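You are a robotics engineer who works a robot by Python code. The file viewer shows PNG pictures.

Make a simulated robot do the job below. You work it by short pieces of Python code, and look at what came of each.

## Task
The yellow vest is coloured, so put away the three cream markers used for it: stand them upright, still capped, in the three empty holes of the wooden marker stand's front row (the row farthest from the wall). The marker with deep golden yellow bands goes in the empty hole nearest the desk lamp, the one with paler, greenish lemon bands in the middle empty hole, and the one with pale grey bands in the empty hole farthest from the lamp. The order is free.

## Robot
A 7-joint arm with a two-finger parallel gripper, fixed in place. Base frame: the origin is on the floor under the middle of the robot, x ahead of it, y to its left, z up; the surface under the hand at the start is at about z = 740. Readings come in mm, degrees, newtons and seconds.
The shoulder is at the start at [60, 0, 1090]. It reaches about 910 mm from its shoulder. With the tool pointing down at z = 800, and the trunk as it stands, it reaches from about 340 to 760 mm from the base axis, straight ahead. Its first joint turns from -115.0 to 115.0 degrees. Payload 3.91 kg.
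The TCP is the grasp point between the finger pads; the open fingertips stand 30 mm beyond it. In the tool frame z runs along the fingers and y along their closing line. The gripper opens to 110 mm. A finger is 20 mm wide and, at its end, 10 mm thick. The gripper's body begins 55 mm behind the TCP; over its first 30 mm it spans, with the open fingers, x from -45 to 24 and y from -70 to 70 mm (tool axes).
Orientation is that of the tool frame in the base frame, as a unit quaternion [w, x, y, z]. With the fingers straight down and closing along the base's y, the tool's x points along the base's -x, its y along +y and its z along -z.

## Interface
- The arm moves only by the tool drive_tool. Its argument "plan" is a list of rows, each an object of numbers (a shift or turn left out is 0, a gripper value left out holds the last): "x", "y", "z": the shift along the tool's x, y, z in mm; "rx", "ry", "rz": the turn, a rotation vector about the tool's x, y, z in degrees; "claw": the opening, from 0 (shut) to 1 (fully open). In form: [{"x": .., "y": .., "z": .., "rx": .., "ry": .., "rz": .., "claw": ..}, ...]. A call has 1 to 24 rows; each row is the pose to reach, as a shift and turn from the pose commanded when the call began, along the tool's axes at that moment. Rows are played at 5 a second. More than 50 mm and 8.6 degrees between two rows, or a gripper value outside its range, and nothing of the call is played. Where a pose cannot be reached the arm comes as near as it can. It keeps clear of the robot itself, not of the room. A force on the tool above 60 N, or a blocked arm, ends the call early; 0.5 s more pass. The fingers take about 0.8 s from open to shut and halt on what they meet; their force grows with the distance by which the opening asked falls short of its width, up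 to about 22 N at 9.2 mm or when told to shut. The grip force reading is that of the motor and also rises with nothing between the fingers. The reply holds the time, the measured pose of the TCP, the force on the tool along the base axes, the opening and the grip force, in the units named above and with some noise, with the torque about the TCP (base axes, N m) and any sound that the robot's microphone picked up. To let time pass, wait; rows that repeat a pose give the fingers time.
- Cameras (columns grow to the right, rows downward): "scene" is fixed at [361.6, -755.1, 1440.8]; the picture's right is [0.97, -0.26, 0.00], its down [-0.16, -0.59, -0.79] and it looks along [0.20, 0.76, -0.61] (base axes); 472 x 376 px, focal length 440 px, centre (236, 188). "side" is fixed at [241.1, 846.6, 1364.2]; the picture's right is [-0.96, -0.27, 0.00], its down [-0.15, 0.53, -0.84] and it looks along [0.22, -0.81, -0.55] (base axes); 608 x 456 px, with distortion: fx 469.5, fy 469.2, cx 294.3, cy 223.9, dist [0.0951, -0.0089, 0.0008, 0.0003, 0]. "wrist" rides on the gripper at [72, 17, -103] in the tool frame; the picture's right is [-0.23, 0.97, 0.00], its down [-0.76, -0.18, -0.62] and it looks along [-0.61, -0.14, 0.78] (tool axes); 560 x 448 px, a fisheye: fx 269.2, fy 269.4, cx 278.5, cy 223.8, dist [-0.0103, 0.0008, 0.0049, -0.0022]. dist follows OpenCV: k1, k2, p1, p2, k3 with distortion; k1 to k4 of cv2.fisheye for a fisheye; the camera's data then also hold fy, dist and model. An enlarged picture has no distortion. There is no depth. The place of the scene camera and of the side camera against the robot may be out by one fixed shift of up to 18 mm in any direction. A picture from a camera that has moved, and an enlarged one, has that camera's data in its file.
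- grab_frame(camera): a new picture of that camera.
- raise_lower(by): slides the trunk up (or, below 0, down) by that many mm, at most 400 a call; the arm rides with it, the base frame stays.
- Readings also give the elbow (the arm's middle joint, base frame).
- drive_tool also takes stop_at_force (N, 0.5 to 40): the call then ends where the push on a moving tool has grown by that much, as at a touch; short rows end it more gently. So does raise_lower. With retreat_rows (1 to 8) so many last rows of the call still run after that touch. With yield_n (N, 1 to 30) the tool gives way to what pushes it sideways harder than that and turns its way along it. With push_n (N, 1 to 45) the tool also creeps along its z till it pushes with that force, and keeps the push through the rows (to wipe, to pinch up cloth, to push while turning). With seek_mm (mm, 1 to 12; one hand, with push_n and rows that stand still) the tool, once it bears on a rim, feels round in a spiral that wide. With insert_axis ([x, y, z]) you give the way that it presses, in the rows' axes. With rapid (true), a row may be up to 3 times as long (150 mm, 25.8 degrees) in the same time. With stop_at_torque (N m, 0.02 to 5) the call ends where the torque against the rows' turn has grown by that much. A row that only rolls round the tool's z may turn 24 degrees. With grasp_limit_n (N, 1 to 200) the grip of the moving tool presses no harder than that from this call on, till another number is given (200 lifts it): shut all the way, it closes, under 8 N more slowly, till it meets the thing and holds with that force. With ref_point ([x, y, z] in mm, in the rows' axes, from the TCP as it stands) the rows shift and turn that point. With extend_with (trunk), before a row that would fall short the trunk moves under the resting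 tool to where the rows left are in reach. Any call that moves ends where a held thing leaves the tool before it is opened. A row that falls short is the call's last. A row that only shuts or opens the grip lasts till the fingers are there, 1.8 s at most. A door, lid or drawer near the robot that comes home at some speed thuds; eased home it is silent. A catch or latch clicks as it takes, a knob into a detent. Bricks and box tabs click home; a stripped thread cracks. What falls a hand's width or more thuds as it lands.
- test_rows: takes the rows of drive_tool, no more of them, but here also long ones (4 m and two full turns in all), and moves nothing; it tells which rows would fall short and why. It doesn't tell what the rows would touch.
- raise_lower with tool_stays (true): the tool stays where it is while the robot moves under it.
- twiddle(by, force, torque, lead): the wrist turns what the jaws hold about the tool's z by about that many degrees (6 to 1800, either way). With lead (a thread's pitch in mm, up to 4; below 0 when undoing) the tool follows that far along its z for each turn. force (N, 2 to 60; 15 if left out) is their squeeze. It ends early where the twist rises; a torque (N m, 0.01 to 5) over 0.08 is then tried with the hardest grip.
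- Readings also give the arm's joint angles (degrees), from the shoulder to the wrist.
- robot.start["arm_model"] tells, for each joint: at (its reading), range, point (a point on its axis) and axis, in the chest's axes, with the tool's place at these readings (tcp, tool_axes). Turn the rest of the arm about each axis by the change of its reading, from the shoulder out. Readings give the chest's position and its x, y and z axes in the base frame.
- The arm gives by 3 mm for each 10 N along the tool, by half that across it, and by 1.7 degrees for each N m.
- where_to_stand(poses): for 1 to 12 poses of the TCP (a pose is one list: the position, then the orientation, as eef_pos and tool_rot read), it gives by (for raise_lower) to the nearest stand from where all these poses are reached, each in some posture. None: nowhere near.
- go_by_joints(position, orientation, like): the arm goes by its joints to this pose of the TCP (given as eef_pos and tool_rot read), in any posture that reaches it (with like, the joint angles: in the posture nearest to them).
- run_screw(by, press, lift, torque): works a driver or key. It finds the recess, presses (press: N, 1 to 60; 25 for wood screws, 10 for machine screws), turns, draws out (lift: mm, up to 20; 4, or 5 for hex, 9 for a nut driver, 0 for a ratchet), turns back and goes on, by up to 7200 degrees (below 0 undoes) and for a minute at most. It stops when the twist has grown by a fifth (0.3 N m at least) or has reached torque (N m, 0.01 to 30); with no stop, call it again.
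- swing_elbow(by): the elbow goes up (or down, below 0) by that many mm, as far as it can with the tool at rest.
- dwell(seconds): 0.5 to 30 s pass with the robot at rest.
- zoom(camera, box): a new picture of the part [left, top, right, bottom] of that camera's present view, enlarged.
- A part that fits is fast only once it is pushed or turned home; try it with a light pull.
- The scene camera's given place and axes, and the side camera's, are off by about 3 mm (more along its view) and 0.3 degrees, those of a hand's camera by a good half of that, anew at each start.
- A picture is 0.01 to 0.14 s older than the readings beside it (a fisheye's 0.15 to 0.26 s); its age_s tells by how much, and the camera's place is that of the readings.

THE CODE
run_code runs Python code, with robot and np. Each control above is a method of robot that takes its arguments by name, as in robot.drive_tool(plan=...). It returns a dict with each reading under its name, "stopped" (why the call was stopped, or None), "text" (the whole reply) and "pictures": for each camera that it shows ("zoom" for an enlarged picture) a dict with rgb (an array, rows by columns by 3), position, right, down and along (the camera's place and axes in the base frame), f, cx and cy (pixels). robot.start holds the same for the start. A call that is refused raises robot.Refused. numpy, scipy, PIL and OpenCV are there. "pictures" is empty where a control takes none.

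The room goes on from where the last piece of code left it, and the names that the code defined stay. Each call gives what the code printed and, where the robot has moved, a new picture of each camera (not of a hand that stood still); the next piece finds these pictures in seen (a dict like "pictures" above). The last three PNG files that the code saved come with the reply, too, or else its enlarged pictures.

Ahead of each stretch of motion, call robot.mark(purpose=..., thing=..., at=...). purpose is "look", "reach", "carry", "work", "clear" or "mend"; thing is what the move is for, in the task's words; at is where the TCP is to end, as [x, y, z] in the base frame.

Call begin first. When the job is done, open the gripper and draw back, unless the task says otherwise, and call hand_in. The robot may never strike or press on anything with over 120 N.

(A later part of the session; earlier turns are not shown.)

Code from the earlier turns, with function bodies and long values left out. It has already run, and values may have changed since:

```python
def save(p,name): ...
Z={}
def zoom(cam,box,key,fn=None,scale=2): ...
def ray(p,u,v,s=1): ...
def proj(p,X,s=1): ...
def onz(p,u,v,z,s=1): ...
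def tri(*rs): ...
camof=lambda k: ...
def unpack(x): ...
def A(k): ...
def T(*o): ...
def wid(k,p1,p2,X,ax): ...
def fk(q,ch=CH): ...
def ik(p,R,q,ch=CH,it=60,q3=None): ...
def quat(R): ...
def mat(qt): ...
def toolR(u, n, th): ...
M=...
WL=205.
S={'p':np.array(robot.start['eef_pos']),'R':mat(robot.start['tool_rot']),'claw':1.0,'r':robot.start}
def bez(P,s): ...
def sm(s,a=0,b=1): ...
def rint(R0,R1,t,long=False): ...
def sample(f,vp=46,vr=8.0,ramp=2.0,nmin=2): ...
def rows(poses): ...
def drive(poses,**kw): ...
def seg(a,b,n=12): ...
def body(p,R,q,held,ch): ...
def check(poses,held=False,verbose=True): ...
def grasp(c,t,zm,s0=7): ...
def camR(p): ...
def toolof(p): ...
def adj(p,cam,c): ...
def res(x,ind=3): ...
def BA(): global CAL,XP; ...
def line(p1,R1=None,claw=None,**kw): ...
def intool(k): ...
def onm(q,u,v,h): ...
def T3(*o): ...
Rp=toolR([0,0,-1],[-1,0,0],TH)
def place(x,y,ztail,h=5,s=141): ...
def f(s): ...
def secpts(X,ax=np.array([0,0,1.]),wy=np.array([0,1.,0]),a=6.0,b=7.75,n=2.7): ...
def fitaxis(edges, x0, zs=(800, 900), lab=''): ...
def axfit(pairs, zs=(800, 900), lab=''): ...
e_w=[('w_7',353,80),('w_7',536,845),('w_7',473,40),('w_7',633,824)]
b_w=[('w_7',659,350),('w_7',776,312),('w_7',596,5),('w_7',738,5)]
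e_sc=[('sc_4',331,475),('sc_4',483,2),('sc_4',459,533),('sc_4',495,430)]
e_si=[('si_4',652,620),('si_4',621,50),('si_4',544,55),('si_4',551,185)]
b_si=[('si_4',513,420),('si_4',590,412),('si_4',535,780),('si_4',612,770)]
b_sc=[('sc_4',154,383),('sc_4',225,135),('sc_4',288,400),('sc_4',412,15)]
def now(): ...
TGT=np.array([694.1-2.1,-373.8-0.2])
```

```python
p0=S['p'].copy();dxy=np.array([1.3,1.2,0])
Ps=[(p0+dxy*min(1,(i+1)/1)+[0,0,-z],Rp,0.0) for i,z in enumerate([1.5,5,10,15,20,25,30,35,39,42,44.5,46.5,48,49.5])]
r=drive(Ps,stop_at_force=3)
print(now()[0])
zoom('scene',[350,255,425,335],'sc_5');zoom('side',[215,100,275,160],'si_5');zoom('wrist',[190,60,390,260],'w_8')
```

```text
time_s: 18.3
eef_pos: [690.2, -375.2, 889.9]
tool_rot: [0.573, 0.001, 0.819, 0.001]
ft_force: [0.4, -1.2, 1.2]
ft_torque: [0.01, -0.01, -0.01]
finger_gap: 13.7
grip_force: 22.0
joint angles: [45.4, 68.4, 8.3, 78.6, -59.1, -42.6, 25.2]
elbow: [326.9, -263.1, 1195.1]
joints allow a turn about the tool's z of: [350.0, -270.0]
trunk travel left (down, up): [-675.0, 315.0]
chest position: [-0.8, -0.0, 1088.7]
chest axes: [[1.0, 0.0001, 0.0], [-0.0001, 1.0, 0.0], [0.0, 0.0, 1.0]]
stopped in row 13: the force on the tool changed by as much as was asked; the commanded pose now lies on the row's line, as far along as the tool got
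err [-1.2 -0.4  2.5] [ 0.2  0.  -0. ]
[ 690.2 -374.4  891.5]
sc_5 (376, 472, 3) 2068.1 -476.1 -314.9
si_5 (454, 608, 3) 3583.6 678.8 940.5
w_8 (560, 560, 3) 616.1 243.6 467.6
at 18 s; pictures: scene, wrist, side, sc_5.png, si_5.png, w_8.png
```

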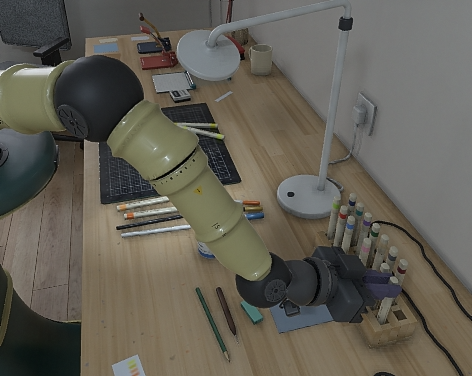

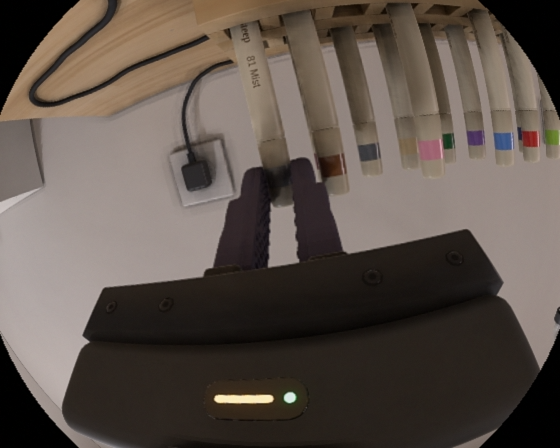

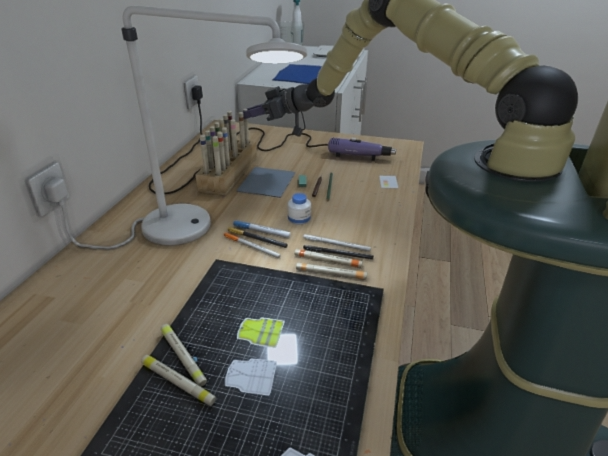

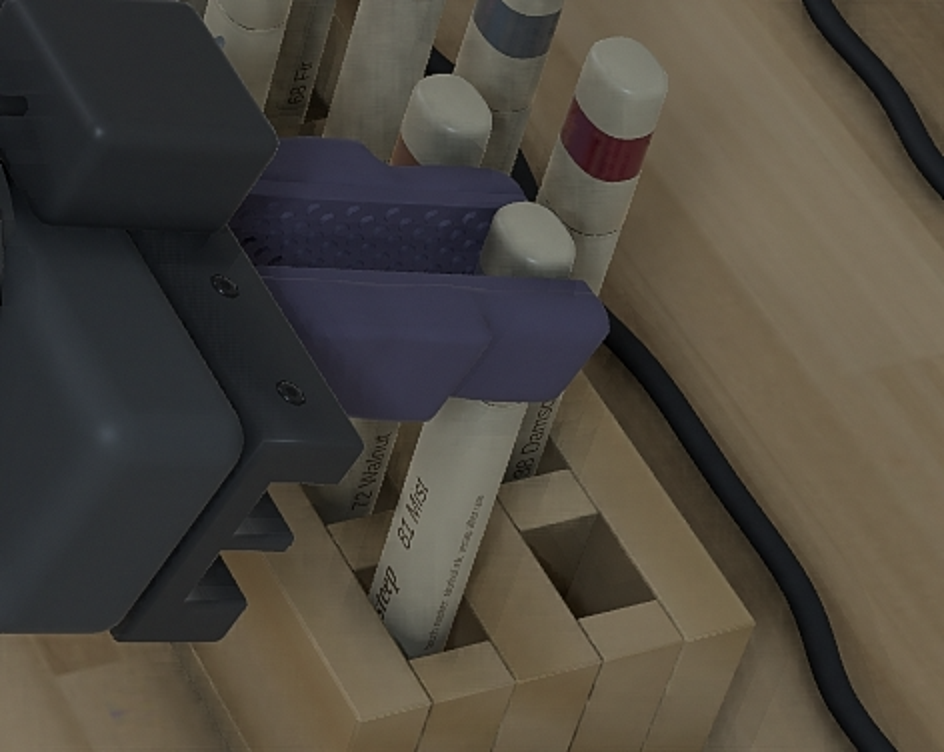

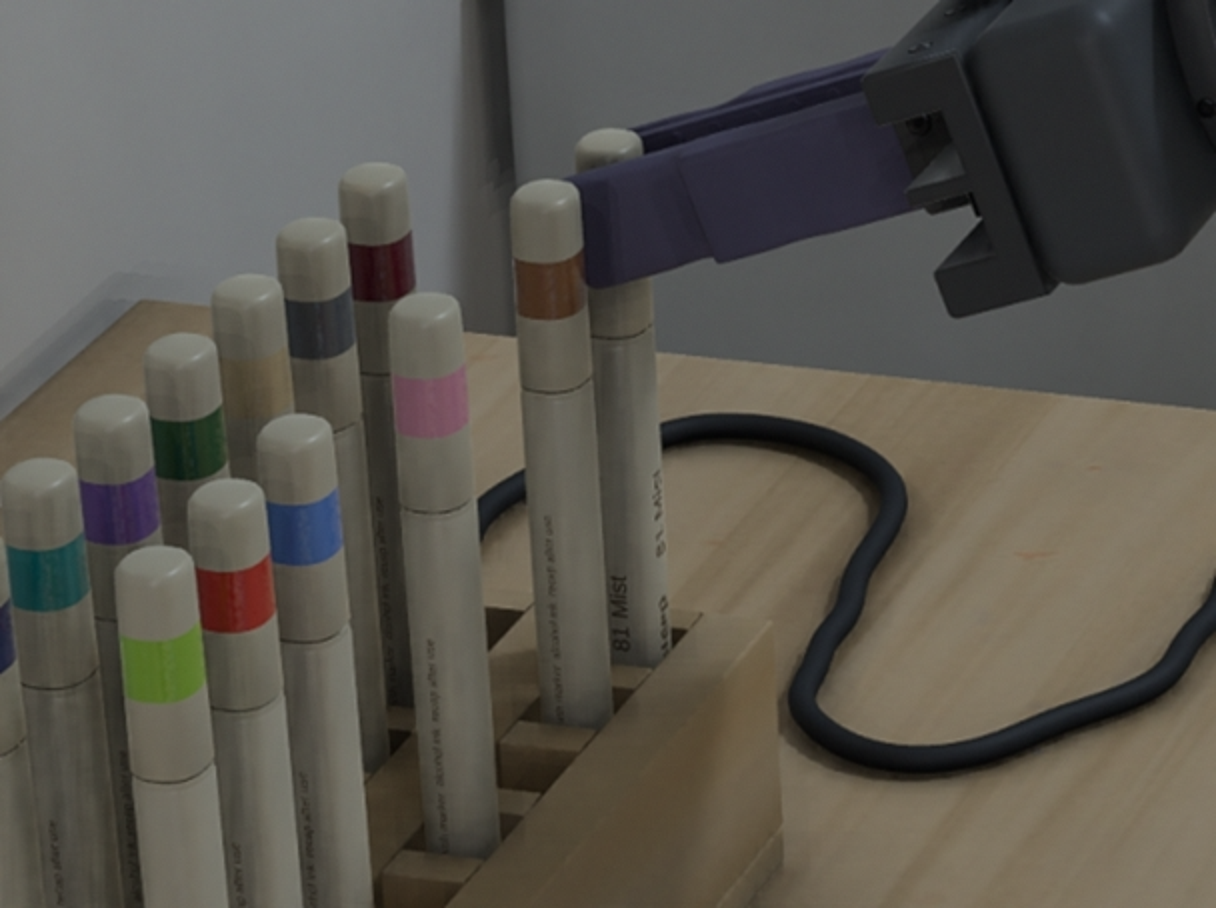

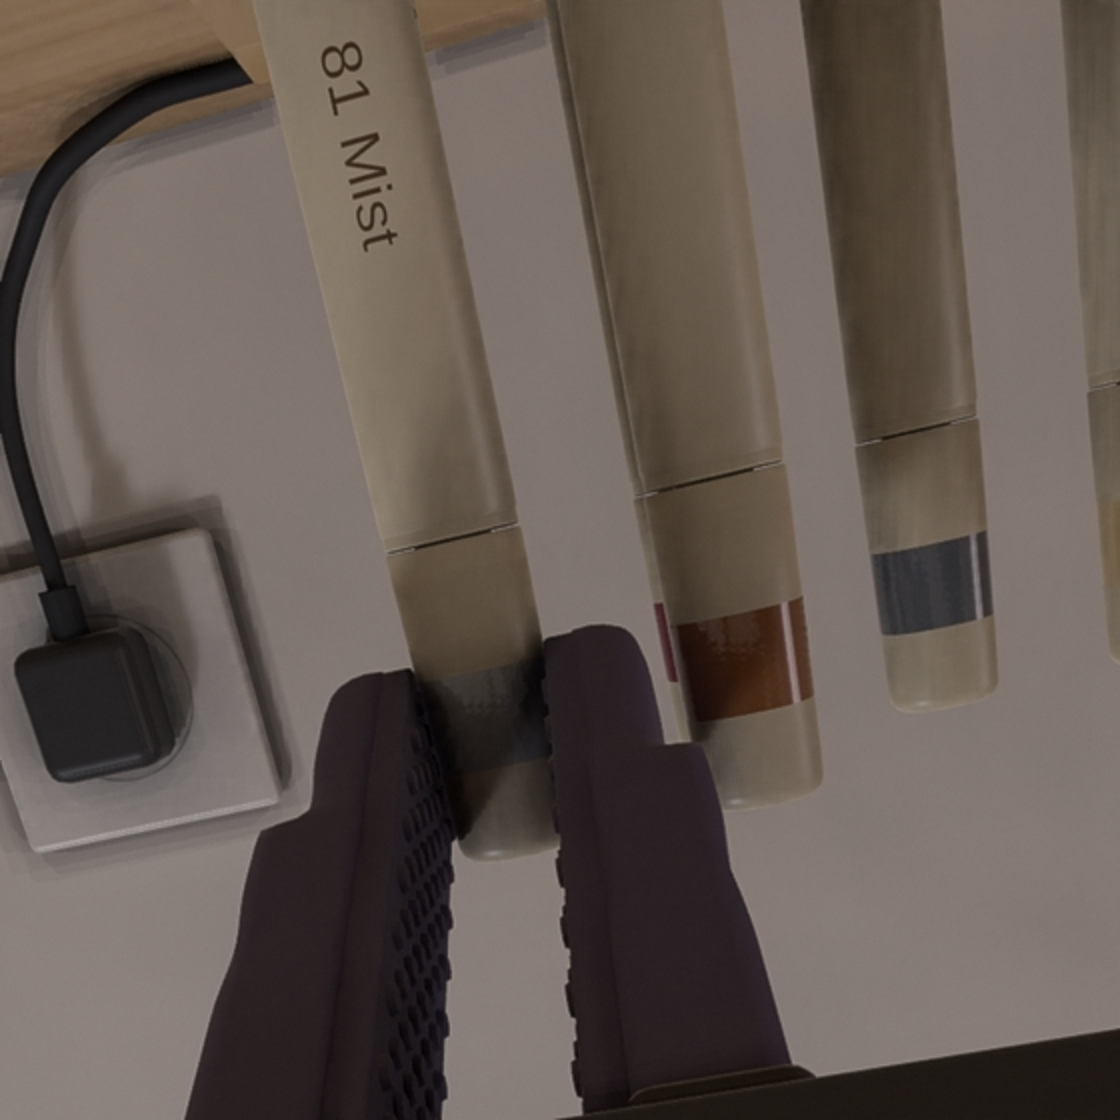

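```python
def onx(k,u,v,x):
    o,d=ray(A(k),u,v,2);return o+d*(x-o[0])/d[0]
print('mist seam',onx('w_8',388,553,716.5),onx('w_8',520,523,716.5),'brown',onx('w_8',648,494,717.7),onx('w_8',784,462,717.7))
print(T(('sc_5',534,226),('si_5',608,143)),T(('sc_5',451,97),('si_5',546,194)))
print('mimosa cap',T(('si_c',838,650),('sc_2',129,56)),'tail',T(('si_y',281,392),('sc_m',659,133)))
print('lemon cap',T(('si_c',650,330),('sc_2',245,90)),'tail',T(('si_y',457,108),('sc_m',720,229)))
S['p']=np.array([691.4,-374.8,890.5]);S['R']=Rp
M['mimosa']=(np.array([468.5,450.5,751.5]),np.array([608.5,405.8,751.5]))
pg,Rg=grasp(*M['mimosa'],746,s0=6);pre=pg+[0,0,45]
p0=S['p'].copy();back=p0+[-95,12,45]
def fb(s): return bez([p0,p0+[-45,0,12],p0+[-70,0,25],back],s),Rp,19.5/110
Pb=sample(fb,vp=30,ramp=2);check(Pb)
R0=Rp;w0=back-WL*R0[:,2];w1=pre-WL*Rg[:,2]
def f(s):
    R=rint(R0,Rg,sm(s,-0.15,1.1)*0+s);w=bez([w0,w0+[-70,130,40],[310,-30,1090],[360,300,1090],w1+[-5,-20,35],w1],s)
    return w+WL*R[:,2],R,(19.5+(32-19.5)*sm(s,0.1,0.8))/110
P3=sample(f,vp=48,vr=8.4,ramp=1.5);print(len(P3));check(Pb+P3)
```

```text
mist seam [ 716.5 -381.6  859.5] [ 716.5 -366.3  859.6] brown [ 717.7 -351.8  859.8] [ 717.7 -336.8  859.8]
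(array([ 717.2, -374.1,  893.1]), array([0.6, 0.6])) (array([ 718.5, -344.9,  893.3]), array([0.5, 0.5]))
mimosa cap (array([469.3, 450.8, 751.6]), array([0., 0.])) tail (array([608.7, 405.9, 752.8]), array([1.1, 1.1]))
lemon cap (array([497.3, 425. , 752. ]), array([1.1, 1.1])) tail (array([613.5, 334.4, 752.4]), array([0.1, 0.1]))
0 [ 685. -375.  892.] [ 46.  68.   8.  80. -59. -43.  24.] 0.0 (15, 'markers', 'finger') low 825
1 [ 666. -375.  898.] [ 47.  65.   8.  84. -58. -45.  22.] 0.0 (28, 'markers', 'finger') low 831
2 [ 641. -374.  908.] [ 49.  63.   8.  90. -58. -47.  20.] 0.0 (49, 'markers', 'finger') low 841
3 [ 617. -370.  921.] [ 50.  59.   7.  95. -58. -49.  19.] 0.0 (72, 'markers', 'finger') low 854
4 [ 601. -365.  932.] [ 51.  57.   7.  99. -57. -51.  18.] 0.0 (89, 'markers', 'finger') low 865
5 [ 596. -363.  936.] [ 51.  56.   7. 101. -57. -51.  17.] 0.0 (95, 'markers', 'finger') low 869
{'lamphead': (189, 'elbow', 0), 'lamparm': (229, 'elbow', 0), 'pole': (342, 'body', 0), 'glue': (222, 'cam', 5), 'lampbase': (312, 'body', 0), 'markers': (15, 'finger', 0)}
24
0 [ 685. -375.  892.] [ 46.  68.   8.  80. -59. -43.  24.] 0.0 (15, 'markers', 'finger') low 825
1 [ 666. -375.  898.] [ 47.  65.   8.  84. -58. -45.  22.] 0.0 (28, 'markers', 'finger') low 831
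2 [ 641. -374.  908.] [ 49.  63.   8.  90. -58. -47.  20.] 0.0 (49, 'markers', 'finger') low 841
3 [ 617. -370.  921.] [ 50.  59.   7.  95. -58. -49.  19.] 0.0 (72, 'markers', 'finger') low 854
4 [ 601. -365.  932.] [ 51.  57.   7.  99. -57. -51.  18.] 0.0 (89, 'markers', 'finger') low 865
5 [ 596. -363.  936.] [ 51.  56.   7. 101. -57. -51.  17.] 0.0 (95, 'markers', 'finger') low 869
6 [ 591. -348.  938.] [ 51.  55.   7. 104. -57. -52.  14.] 0.0 (99, 'markers', 'finger') low 871
7 [ 576. -308.  943.] [ 49.  52.   6. 111. -57. -54.   6.] 0.0 (117, 'markers', 'finger') low 877
8 [ 561. -264.  947.] [ 46.  48.   5. 118. -56. -56.  -3.] 0.0 (132, 'markers', 'finger') low 884
9 [ 547. -219.  950.] [ 43.  46.   4. 124. -54. -57. -11.] 0.0 (136, 'lamphead', 'body') low 891
10 [ 536. -174.  952.] [ 39.  43.   4. 130. -51. -58. -19.] 0.0 (112, 'lamphead', 'body') low 898
11 [ 525. -128.  952.] [ 34.  41.   4. 135. -48. -58. -27.] 0.0 (94, 'lamphead', 'body') low 904
12 [515. -83. 952.] [ 29.  40.   4. 140. -43. -58. -34.] 0.0 (67, 'lamphead', 'body') low 910
13 [507. -37. 950.] [ 22.  38.   4. 143. -37. -57. -41.] 0.0 (37, 'lamphead', 'body') low 916
14 [500.  10. 948.] [ 15.  37.   5. 145. -30. -56. -47.] 0.0 (24, 'lamphead', 'body') low 922
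15 [493.  56. 944.] [  7.  36.   5. 146. -23. -54. -52.] 0.0 (35, 'lamphead', 'body') low 921
16 [487. 102. 939.] [ -2.  36.   6. 146. -16. -51. -57.] 0.0 (61, 'lamphead', 'fore') low 916
17 [482. 148. 934.] [-11.  36.   6. 144.  -8. -47. -62.] 0.0 (79, 'lamphead', 'fore') low 910
18 [478. 194. 927.] [-19.  36.   5. 140.  -1. -41. -67.] 0.0 (106, 'lamphead', 'fore') low 902
19 [475. 240. 919.] [-28.  37.   3. 135.   5. -34. -73.] 0.0 (138, 'lamphead', 'fore') low 893
20 [472. 286. 909.] [-37.  39.  -0. 129.  11. -26. -79.] 0.0 (175, 'lamphead', 'cam') low 883
21 [471. 329. 898.] [-46.  42.  -6. 122.  15. -18. -85.] 0.0 (206, 'lamphead', 'cam') low 871
22 [470. 366. 887.] [-54.  45. -11. 114.  18.  -9. -90.] 0.0 (238, 'lamphead', 'cam') low 860
23 [470. 397. 876.] [-60.  49. -17. 107.  18.   0. -93.] 0.0 (269, 'lamphead', 'cam') low 848
24 [470. 421. 864.] [-64.  53. -20.  99.  16.   8. -95.] 0.0 (299, 'lamphead', 'cam') low 836
25 [471. 439. 853.] [-66.  57. -22.  93.  14.  16. -97.] 0.0 (326, 'lamphead', 'cam') low 825
26 [472. 450. 843.] [-67.  60. -23.  87.  10.  22. -99.] 0.0 (337, 'lamphead', 'elbow') low 814
27 [473. 454. 833.] [ -67.   62.  -23.   83.    7.   27. -103.] 0.0 (338, 'lamphead', 'elbow') low 804
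28 [473. 451. 825.] [ -67.   64.  -23.   80.    4.   31. -106.] 0.0 (337, 'lamphead', 'elbow') low 796
29 [473. 449. 823.] [ -67.   65.  -23.   79.    3.   33. -108.] 0.0 (337, 'lamphead', 'elbow') low 794
{'lamphead': (24, 'body', 14), 'lamparm': (101, 'body', 14), 'pole': (239, 'finger', 13), 'glue': (127, 'cam', 13), 'lampbase': (228, 'finger', 14), 'markers': (15, 'finger', 0)}
at 18 s; pictures: none, as the robot has not moved
```

```python
robot.mark(purpose='clear',thing='marker with pale grey bands',at=back.round(1).tolist())
r=drive([(S['p'].copy(),Rp,19.5/110)]+Pb)
def f(s):
    R=rint(R0,Rg,s);w=bez([w0,w0+[-60,130,5],[305,-30,1000],[360,300,1040],w1+[-5,-20,35],w1],s)
    return w+WL*R[:,2],R,(19.5+(32-19.5)*sm(s,0.1,0.8))/110
P3=sample(f,vp=48,vr=8.4,ramp=1.5);print(len(P3));check(P3)
print(robot.test_rows(plan=rows(P3))['text'])
zoom('scene',[335,240,425,345],'sc_5');zoom('side',[190,100,275,190],'si_5');zoom('wrist',[220,0,520,220],'w_8')
```

```text
time_s: 20.5
eef_pos: [595.9, -363.1, 933.8]
tool_rot: [0.573, 0.001, 0.819, 0.001]
ft_force: [-0.3, -0.4, 0.4]
ft_torque: [-0.04, -0.04, -0.01]
finger_gap: 19.7
grip_force: 0.1
joint angles: [51.3, 56.1, 6.7, 100.9, -57.4, -51.4, 17.4]
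elbow: [279.4, -266.6, 1275.9]
joints allow a turn about the tool's z of: [340.0, -270.0]
trunk travel left (down, up): [-675.0, 315.0]
chest position: [-0.6, -0.1, 1088.7]
chest axes: [[1.0, 0.0002, -0.0002], [-0.0002, 1.0, 0.0], [0.0002, 0.0, 1.0]]
err [-0.5 -0.3 -1.7] [ 0.2  0.  -0. ]
24
0 [ 591. -348.  935.] [ 50.  55.   6. 103. -57. -52.  14.] 0.0 (98, 'markers', 'finger') low 868
1 [ 577. -307.  932.] [ 48.  53.   5. 110. -56. -55.   5.] 0.0 (112, 'markers', 'finger') low 867
2 [ 563. -263.  928.] [ 46.  51.   4. 117. -55. -57.  -4.] 0.0 (125, 'markers', 'finger') low 865
3 [ 550. -218.  924.] [ 42.  50.   4. 123. -53. -59. -14.] 0.0 (129, 'glue', 'body') low 865
4 [ 538. -173.  919.] [ 38.  49.   3. 129. -50. -61. -22.] 0.0 (107, 'glue', 'body') low 865
5 [ 528. -128.  913.] [ 33.  48.   3. 134. -46. -62. -31.] 0.0 (94, 'glue', 'body') low 865
6 [518. -82. 908.] [ 28.  48.   3. 138. -41. -63. -39.] 0.0 (87, 'glue', 'finger') low 867
7 [509. -37. 903.] [ 21.  47.   3. 141. -35. -63. -46.] 0.0 (64, 'lamphead', 'fore') low 869
8 [501.   9. 898.] [ 14.  47.   4. 144. -29. -63. -51.] 0.0 (41, 'lamphead', 'fore') low 872
9 [494.  55. 893.] [  6.  47.   5. 145. -22. -62. -56.] 0.0 (30, 'lamphead', 'fore') low 870
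10 [488. 101. 888.] [ -2.  46.   6. 144. -14. -59. -61.] 0.0 (37, 'lamphead', 'fore') low 864
11 [483. 147. 883.] [-10.  46.   6. 142.  -7. -55. -65.] 0.0 (61, 'lamphead', 'fore') low 859
12 [478. 194. 878.] [-19.  45.   6. 139.  -1. -49. -69.] 0.0 (95, 'lamphead', 'fore') low 853
13 [475. 240. 873.] [-27.  45.   5. 134.   5. -41. -74.] 0.0 (133, 'lamphead', 'fore') low 847
14 [472. 286. 868.] [-35.  46.   2. 128.  11. -32. -80.] 0.0 (174, 'lamphead', 'fore') low 842
15 [470. 329. 863.] [-44.  47.  -3. 121.  16. -22. -87.] 0.0 (214, 'lamphead', 'fore') low 836
16 [469. 366. 858.] [-52.  49.  -9. 114.  20. -12. -92.] 0.0 (253, 'lamphead', 'fore') low 831
17 [469. 397. 853.] [-59.  52. -15. 106.  21.  -2. -95.] 0.0 (280, 'lamphead', 'cam') low 825
18 [470. 421. 848.] [-64.  55. -20.  99.  20.   7. -98.] 0.0 (306, 'lamphead', 'cam') low 820
19 [471. 439. 843.] [-66.  58. -23.  93.  17.  15. -99.] 0.0 (330, 'lamphead', 'cam') low 814
20 [472. 450. 837.] [ -67.   61.  -24.   87.   14.   22. -102.] 0.0 (340, 'lamphead', 'elbow') low 809
21 [473. 454. 831.] [ -68.   63.  -25.   83.   10.   28. -105.] 0.0 (341, 'lamphead', 'elbow') low 802
22 [473. 451. 825.] [ -68.   65.  -25.   80.    7.   32. -108.] 0.0 (341, 'lamphead', 'elbow') low 796
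23 [473. 449. 823.] [ -68.   65.  -25.   79.    6.   33. -110.] 0.0 (341, 'lamphead', 'elbow') low 794
{'lamphead': (30, 'fore', 9), 'lamparm': (75, 'fore', 9), 'pole': (237, 'finger', 7), 'glue': (86, 'cam', 7), 'lampbase': (193, 'finger', 8), 'markers': (98, 'finger', 0)}
every row is in reach
sc_5 (376, 472, 3) 1575.7 -279.7 -186.2
si_5 (454, 608, 3) 2385.8 616.6 626.1
w_8 (560, 560, 3) 229.4 67.8 491.9
at 20 s; pictures: scene, wrist, side, sc_5.png, si_5.png, w_8.png
```

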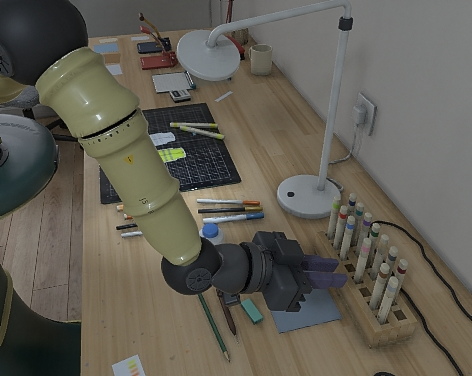

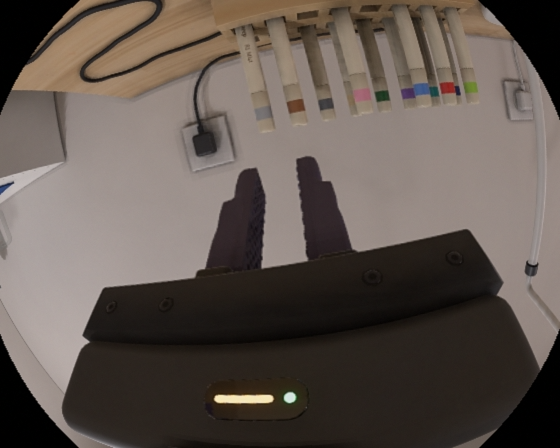

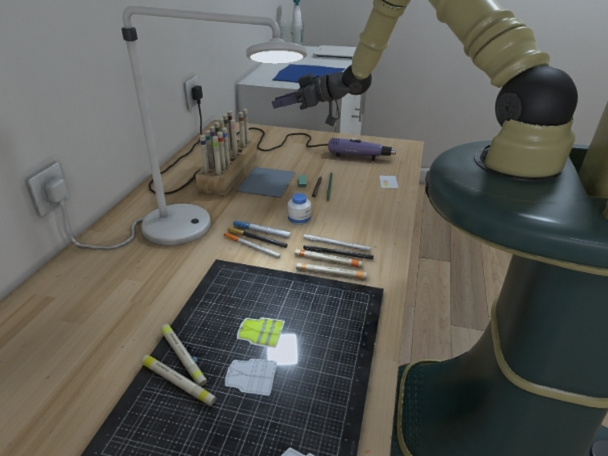

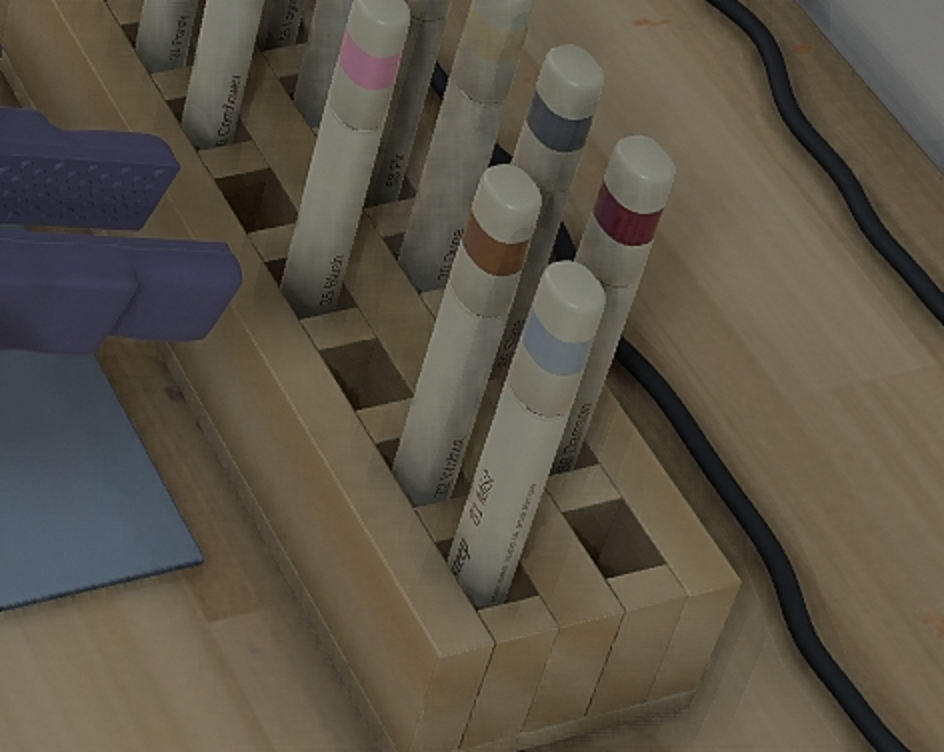

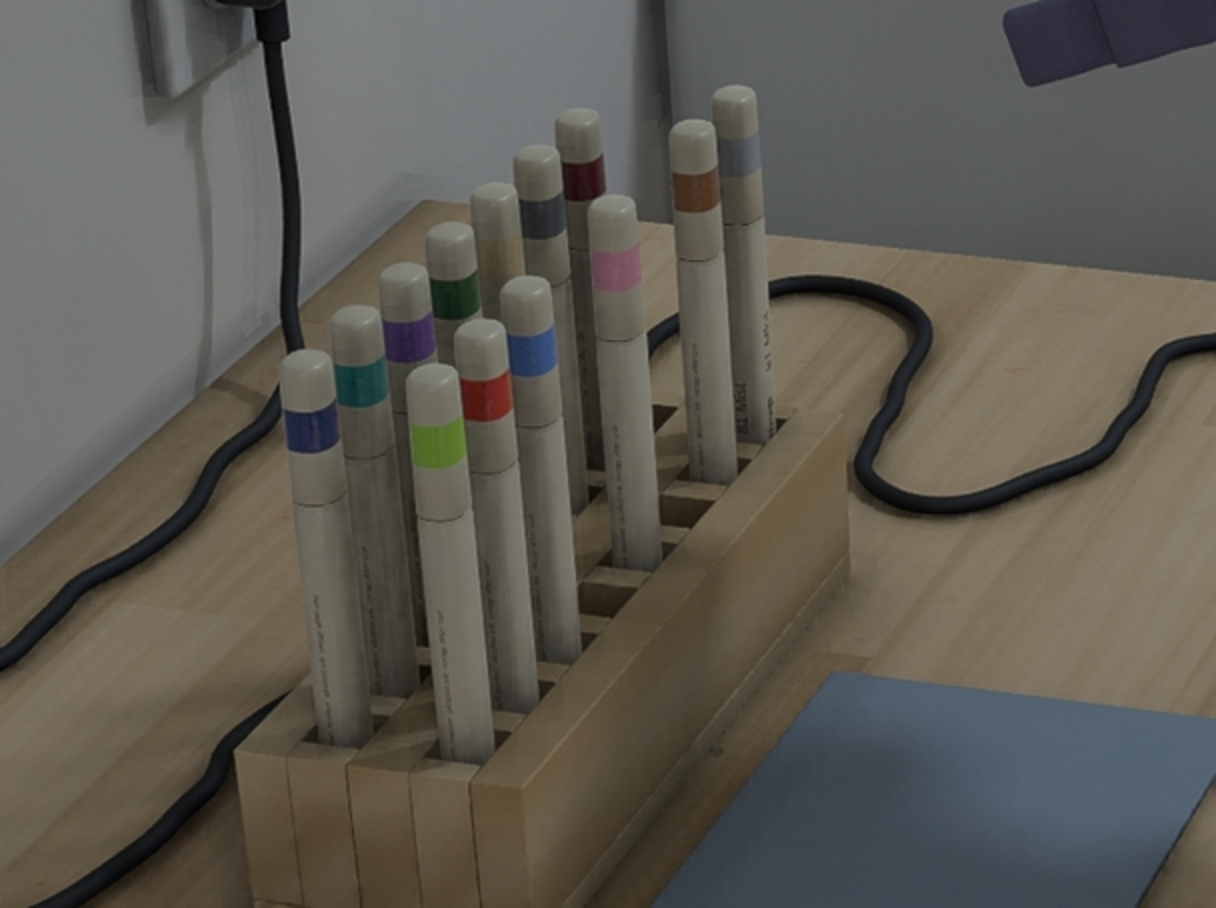

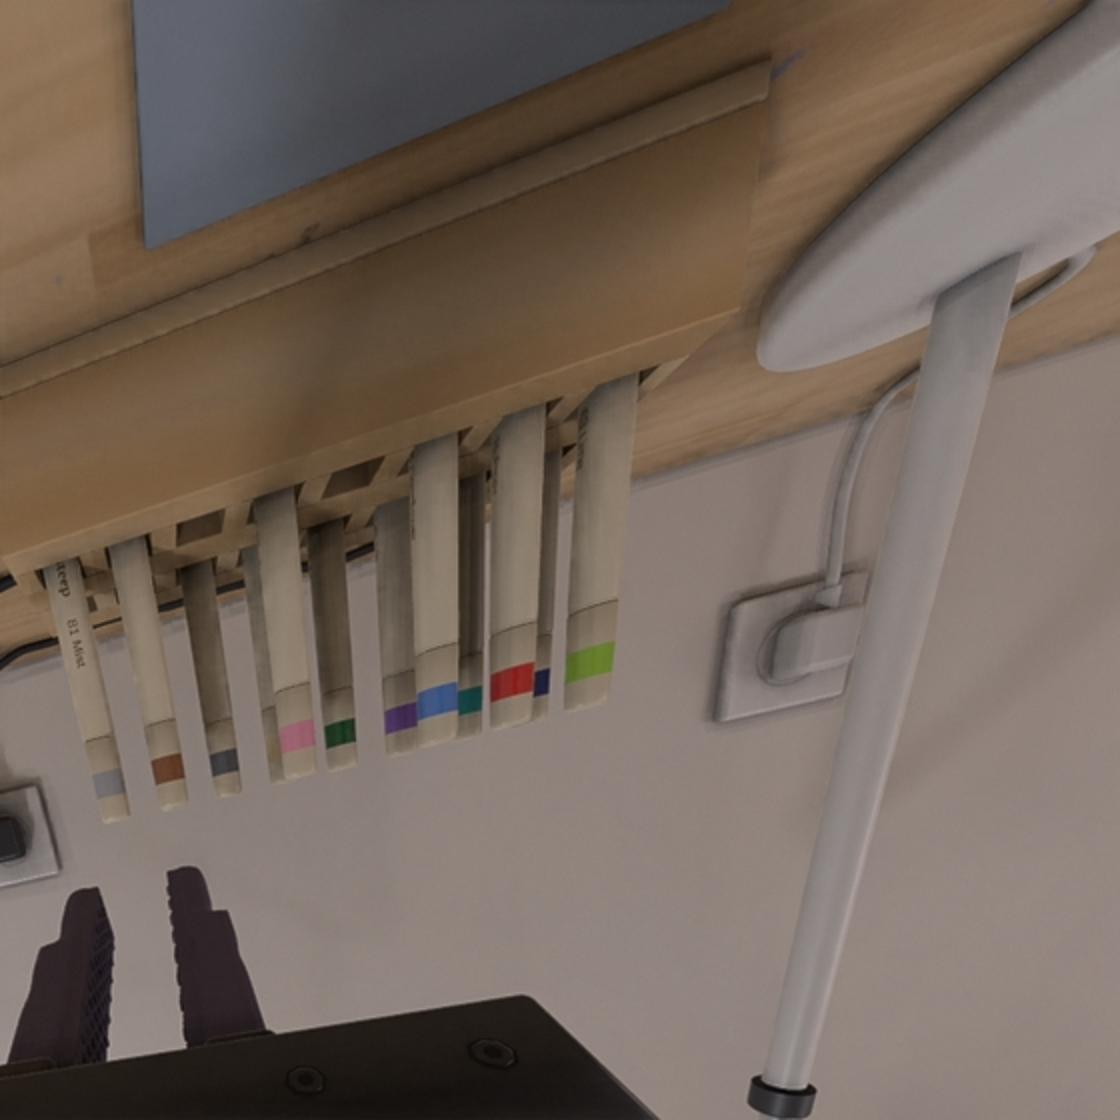

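```python
for nm,(a,b) in {'brown':((147,723),(175,719)),'pink':((274,690),(308,682)),'blue':((415,657),(458,647)),'mist':((86,741),(114,736))}.items():
    print(nm,(onx('w_8',*a,718)+onx('w_8',*b,718))/2)
for x2,z2,z3 in[(305,1040,1060),(310,1060,1070),(300,1030,1050)]:
    def f(s):
        R=rint(R0,Rg,s);w=bez([w0,w0+[-60,130,20],[x2,-30,z2],[360,300,z3],w1+[-5,-20,35],w1],s)
        return w+WL*R[:,2],R,(19.5+(32-19.5)*sm(s,0.1,0.8))/110
    P3=sample(f,vp=48,vr=8.4,ramp=1.5);print(len(P3));check(P3,verbose=False)
    print(robot.test_rows(plan=rows(P3))['text'])
```

```text
brown [ 718.  -344.5  857.6]
pink [ 718.  -285.2  857.7]
blue [ 718.  -224.1  859.7]
mist [ 718.  -374.1  858. ]
24
{'lamphead': (42, 'fore', 9), 'lamparm': (94, 'fore', 9), 'pole': (237, 'finger', 7), 'glue': (103, 'cam', 7), 'lampbase': (207, 'finger', 8), 'markers': (98, 'finger', 0)}
every row is in reach
24
{'lamphead': (43, 'body', 8), 'lamparm': (98, 'fore', 9), 'pole': (235, 'finger', 7), 'glue': (108, 'cam', 7), 'lampbase': (212, 'finger', 8), 'markers': (98, 'finger', 0)}
every row is in reach
24
{'lamphead': (40, 'fore', 9), 'lamparm': (91, 'fore', 9), 'pole': (238, 'finger', 7), 'glue': (100, 'cam', 7), 'lampbase': (205, 'finger', 8), 'markers': (98, 'finger', 0)}
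every row is in reach
at 20 s; pictures: scene, wrist, side
```

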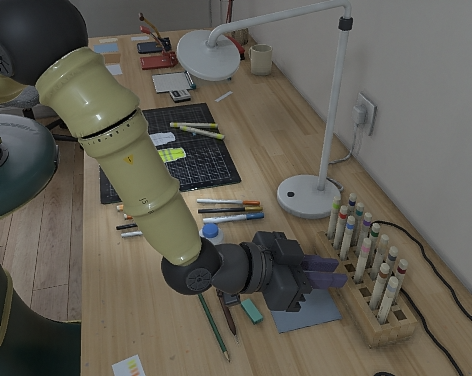

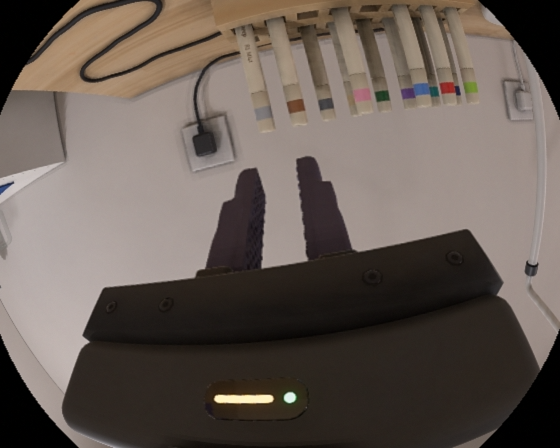

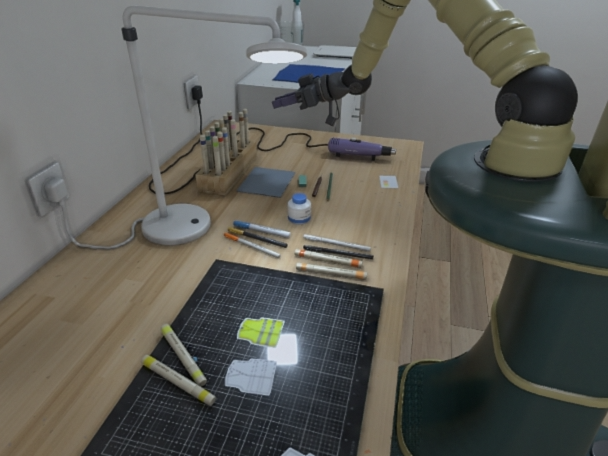

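```python
def f(s):
    R=rint(R0,Rg,s);w=bez([w0,w0+[-60,130,20],[305,-30,1040],[360,300,1060],w1+[-5,-20,35],w1],s)
    return w+WL*R[:,2],R,(19.5+(32-19.5)*sm(s,0.1,0.8))/110
P3=sample(f,vp=48,vr=8.4,ramp=1.5)
robot.mark(purpose='reach',thing='marker with deep golden yellow bands',at=pg.round(1).tolist())
r=drive(P3)
```

```text
time_s: 25.6
eef_pos: [473.5, 448.5, 821.9]
tool_rot: [0.025, 0.973, -0.15, 0.171]
ft_force: [0.2, 0.3, 0.5]
ft_torque: [0.03, 0.02, -0.01]
finger_gap: 32.0
grip_force: 0.1
joint angles: [-65.9, 64.6, -21.6, 79.4, 0.5, 32.1, -105.7]
elbow: [222.2, 325.9, 1227.3]
joints allow a turn about the tool's z of: [320.0, -110.0]
trunk travel left (down, up): [-675.0, 315.0]
chest position: [0.1, 0.4, 1090.6]
chest axes: [[1.0, 0.0, -0.0003], [0.0, 1.0, -0.0001], [0.0003, 0.0001, 1.0]]
err [ 0.1 -0.4 -0.7] [0.2 0.  0.2]
at 26 s; pictures: scene, wrist, side
```

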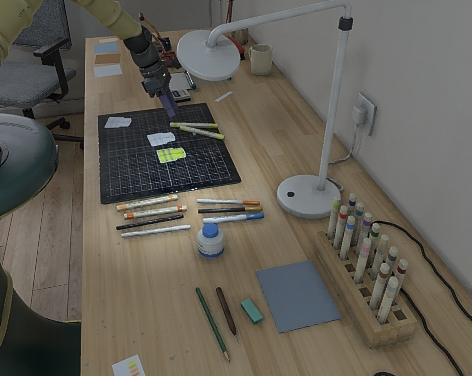

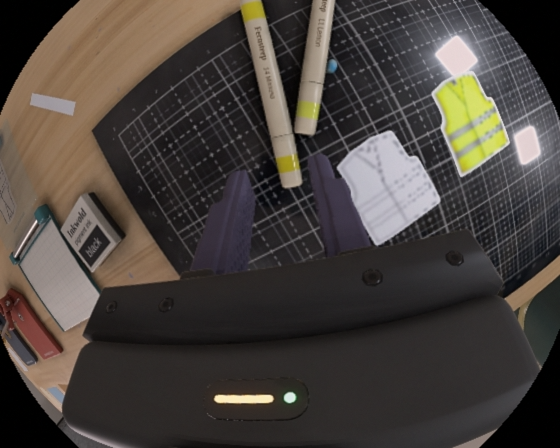

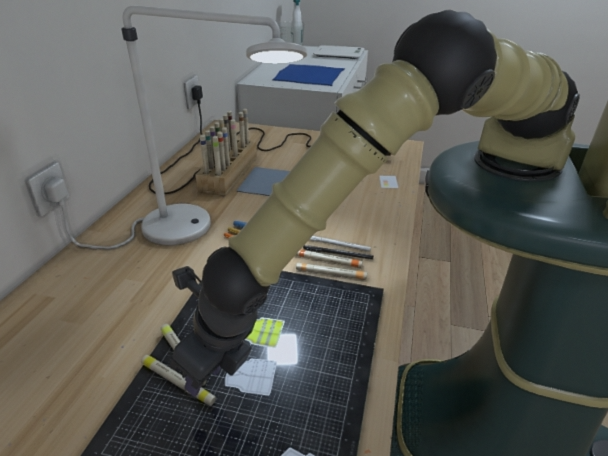

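```python
zoom('wrist',[225,60,365,200],'w_9');zoom('wrist',[210,0,370,140],'w_10');print(now()[0])
```

```text
w_9 (560, 560, 3) 872.5 212.9 637.2
w_10 (560, 560, 3) 657.3 236.9 771.6
[471.6 449.  822.8]
at 26 s; pictures: w_9.png, w_10.png
```

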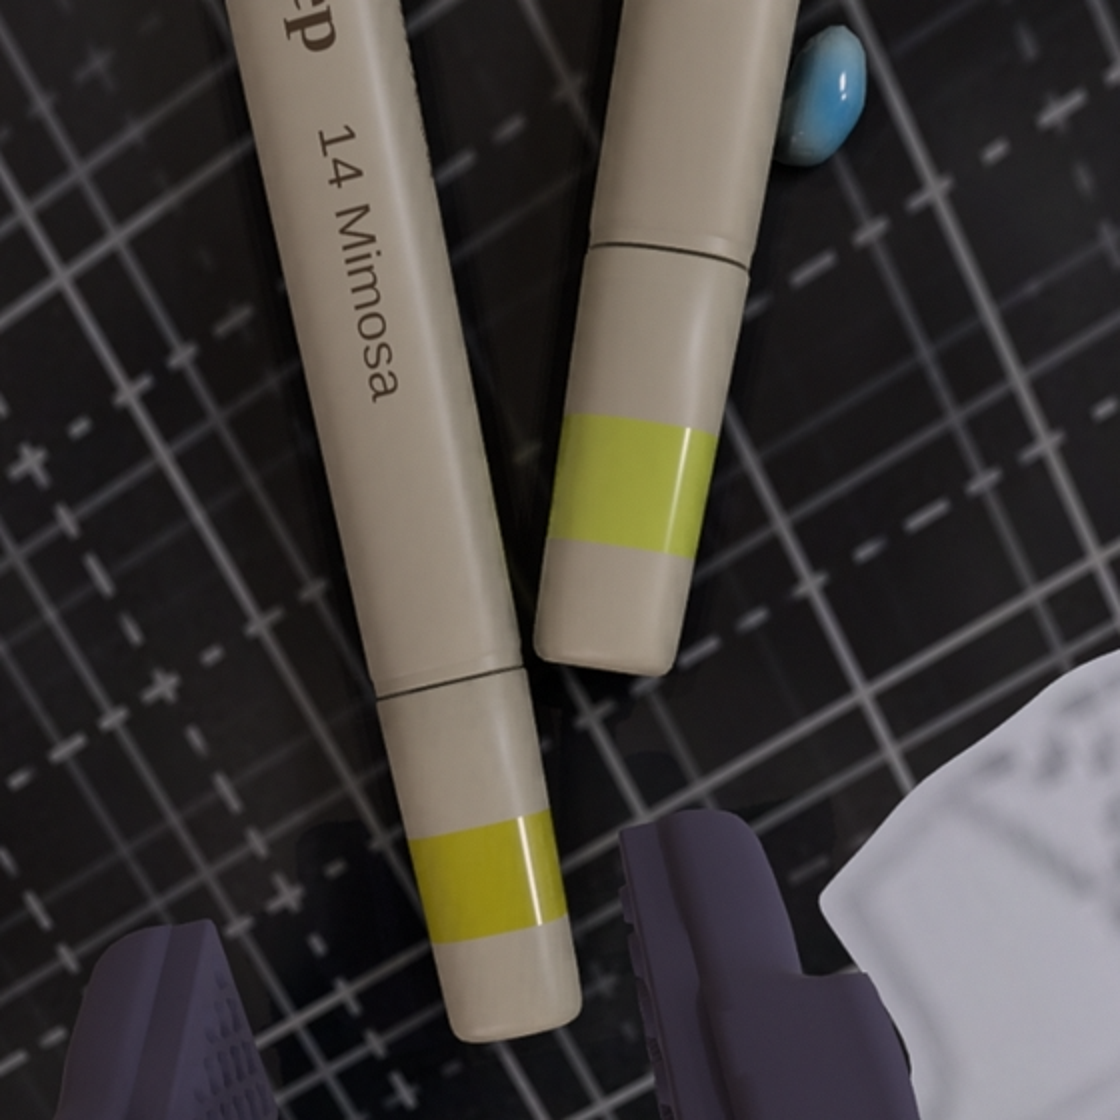

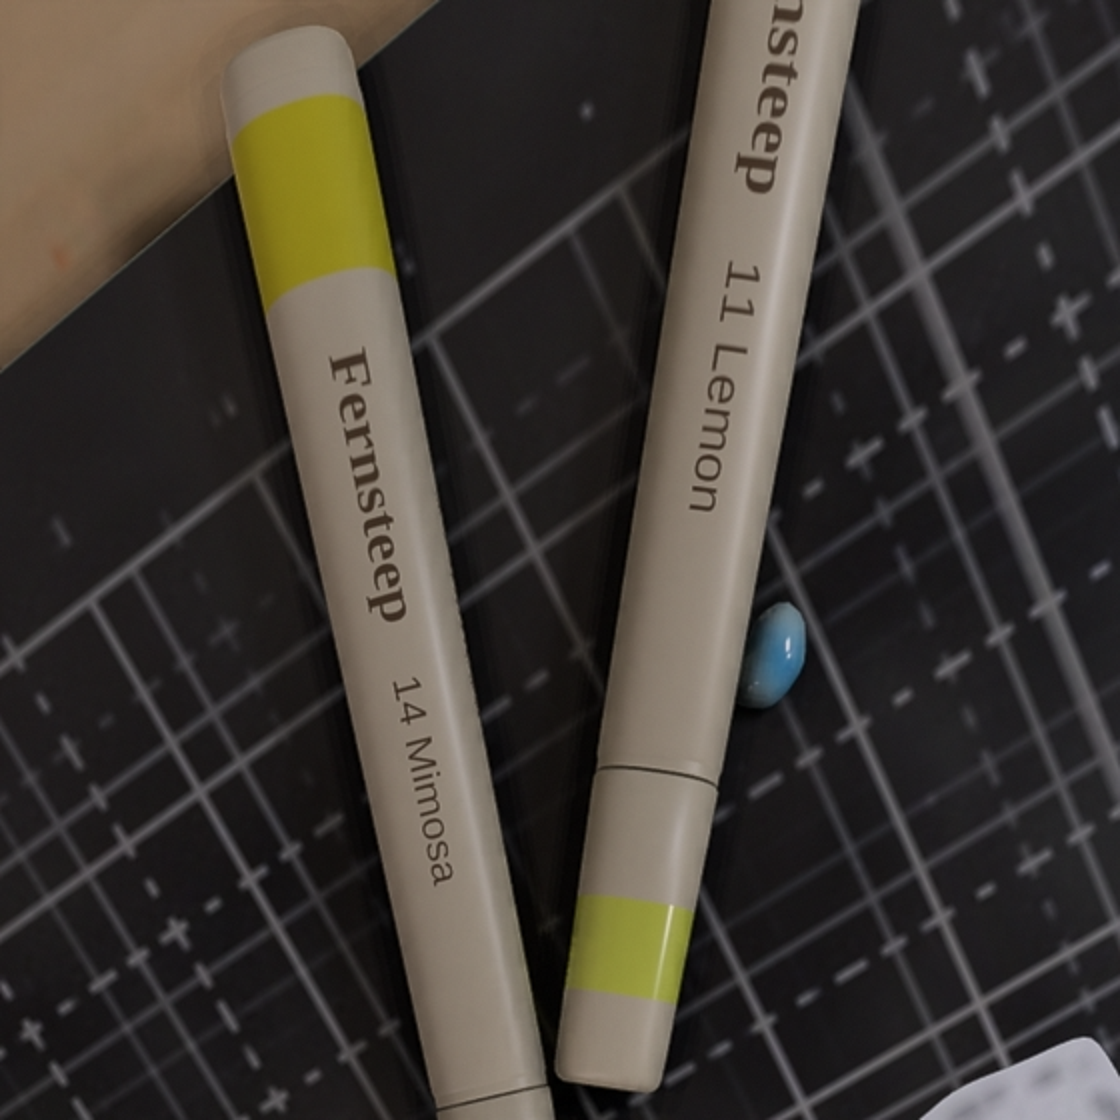

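```python
def mid(k,a,b,z=751.5): return (onz(A(k),*a,z,2)+onz(A(k),*b,z,2))/2
seam=mid('w_9',(377,701),(526,666));band=mid('w_10',(268,315),(394,275));end=onz(A('w_9'),520,1034,750,2)
u=(band-seam)/np.linalg.norm(band-seam);print(seam,band,end,np.degrees(np.arctan2(u[1],u[0])),(seam-end)@u)
for a in[(535,650),(560,668),(665,676)]:
    d=onz(A('w_9'),*a,752,2)-(seam-38*u);print('lemon corner s,lat',d@u,np.cross(u,d)[2])
ls=mid('w_9',(590,247),(750,270));lb=mid('w_10',(708,5),(858,10));print('lemon',ls,lb,np.degrees(np.arctan2(*(lb-ls)[[1,0]])))
M['mimosa']=(seam-38*u,band)
pg,Rg=grasp(*M['mimosa'],746.2,s0=7);print(pg,S['p'])
```

```text
[501.8 435.7 751.5] [587.9 408.2 751.5] [466.2 447.4 750. ] -17.71990627883847 37.53058584383643
lemon corner s,lat 39.34656311652675 -9.091622538823852
lemon corner s,lat 37.10033977681054 -11.248754894548062
lemon corner s,lat 34.065215056846775 -21.53293057391007
lemon [524.7 398.6 751.5] [582.7 353.4 751.5] -37.89057842396468
[471.5 445.4 777.8] [473.4 448.9 822.6]
at 26 s; pictures: none, as the robot has not moved
```

```python
p0,R0=S['p'].copy(),S['R'].copy()
def f(s):
    a=sm(s,0,0.6);p=p0+(pg-p0)*[a,a,s];return p,rint(R0,Rg,a),(32-4*s)/110
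r=drive(sample(f,vp=7,ramp=1.5),stop_at_force=4)
zoom('wrist',[210,110,350,250],'w_6');print(now()[0])
```

```text
time_s: 28.3
eef_pos: [469.4, 444.6, 776.9]
tool_rot: [0.026, 0.973, -0.151, 0.171]
ft_force: [-0.1, -0.1, 2.0]
ft_torque: [-0.02, 0.01, -0.01]
finger_gap: 28.2
grip_force: 0.0
joint angles: [-65.6, 69.1, -20.9, 78.7, 0.3, 28.5, -103.9]
elbow: [227.0, 333.8, 1196.5]
joints allow a turn about the tool's z of: [320.0, -110.0]
trunk travel left (down, up): [-675.0, 315.0]
chest position: [-0.1, 0.5, 1090.6]
chest axes: [[1.0, 0.0, -0.0002], [0.0, 1.0, -0.0002], [0.0002, 0.0002, 1.0]]
err [-2.1 -0.8 -0.9] [0.1 0.1 0.1]
w_6 (560, 560, 3) 983.7 273.6 458.2
[468.4 444.5 778.1]
at 28 s; pictures: scene, wrist, side, w_6.png
```

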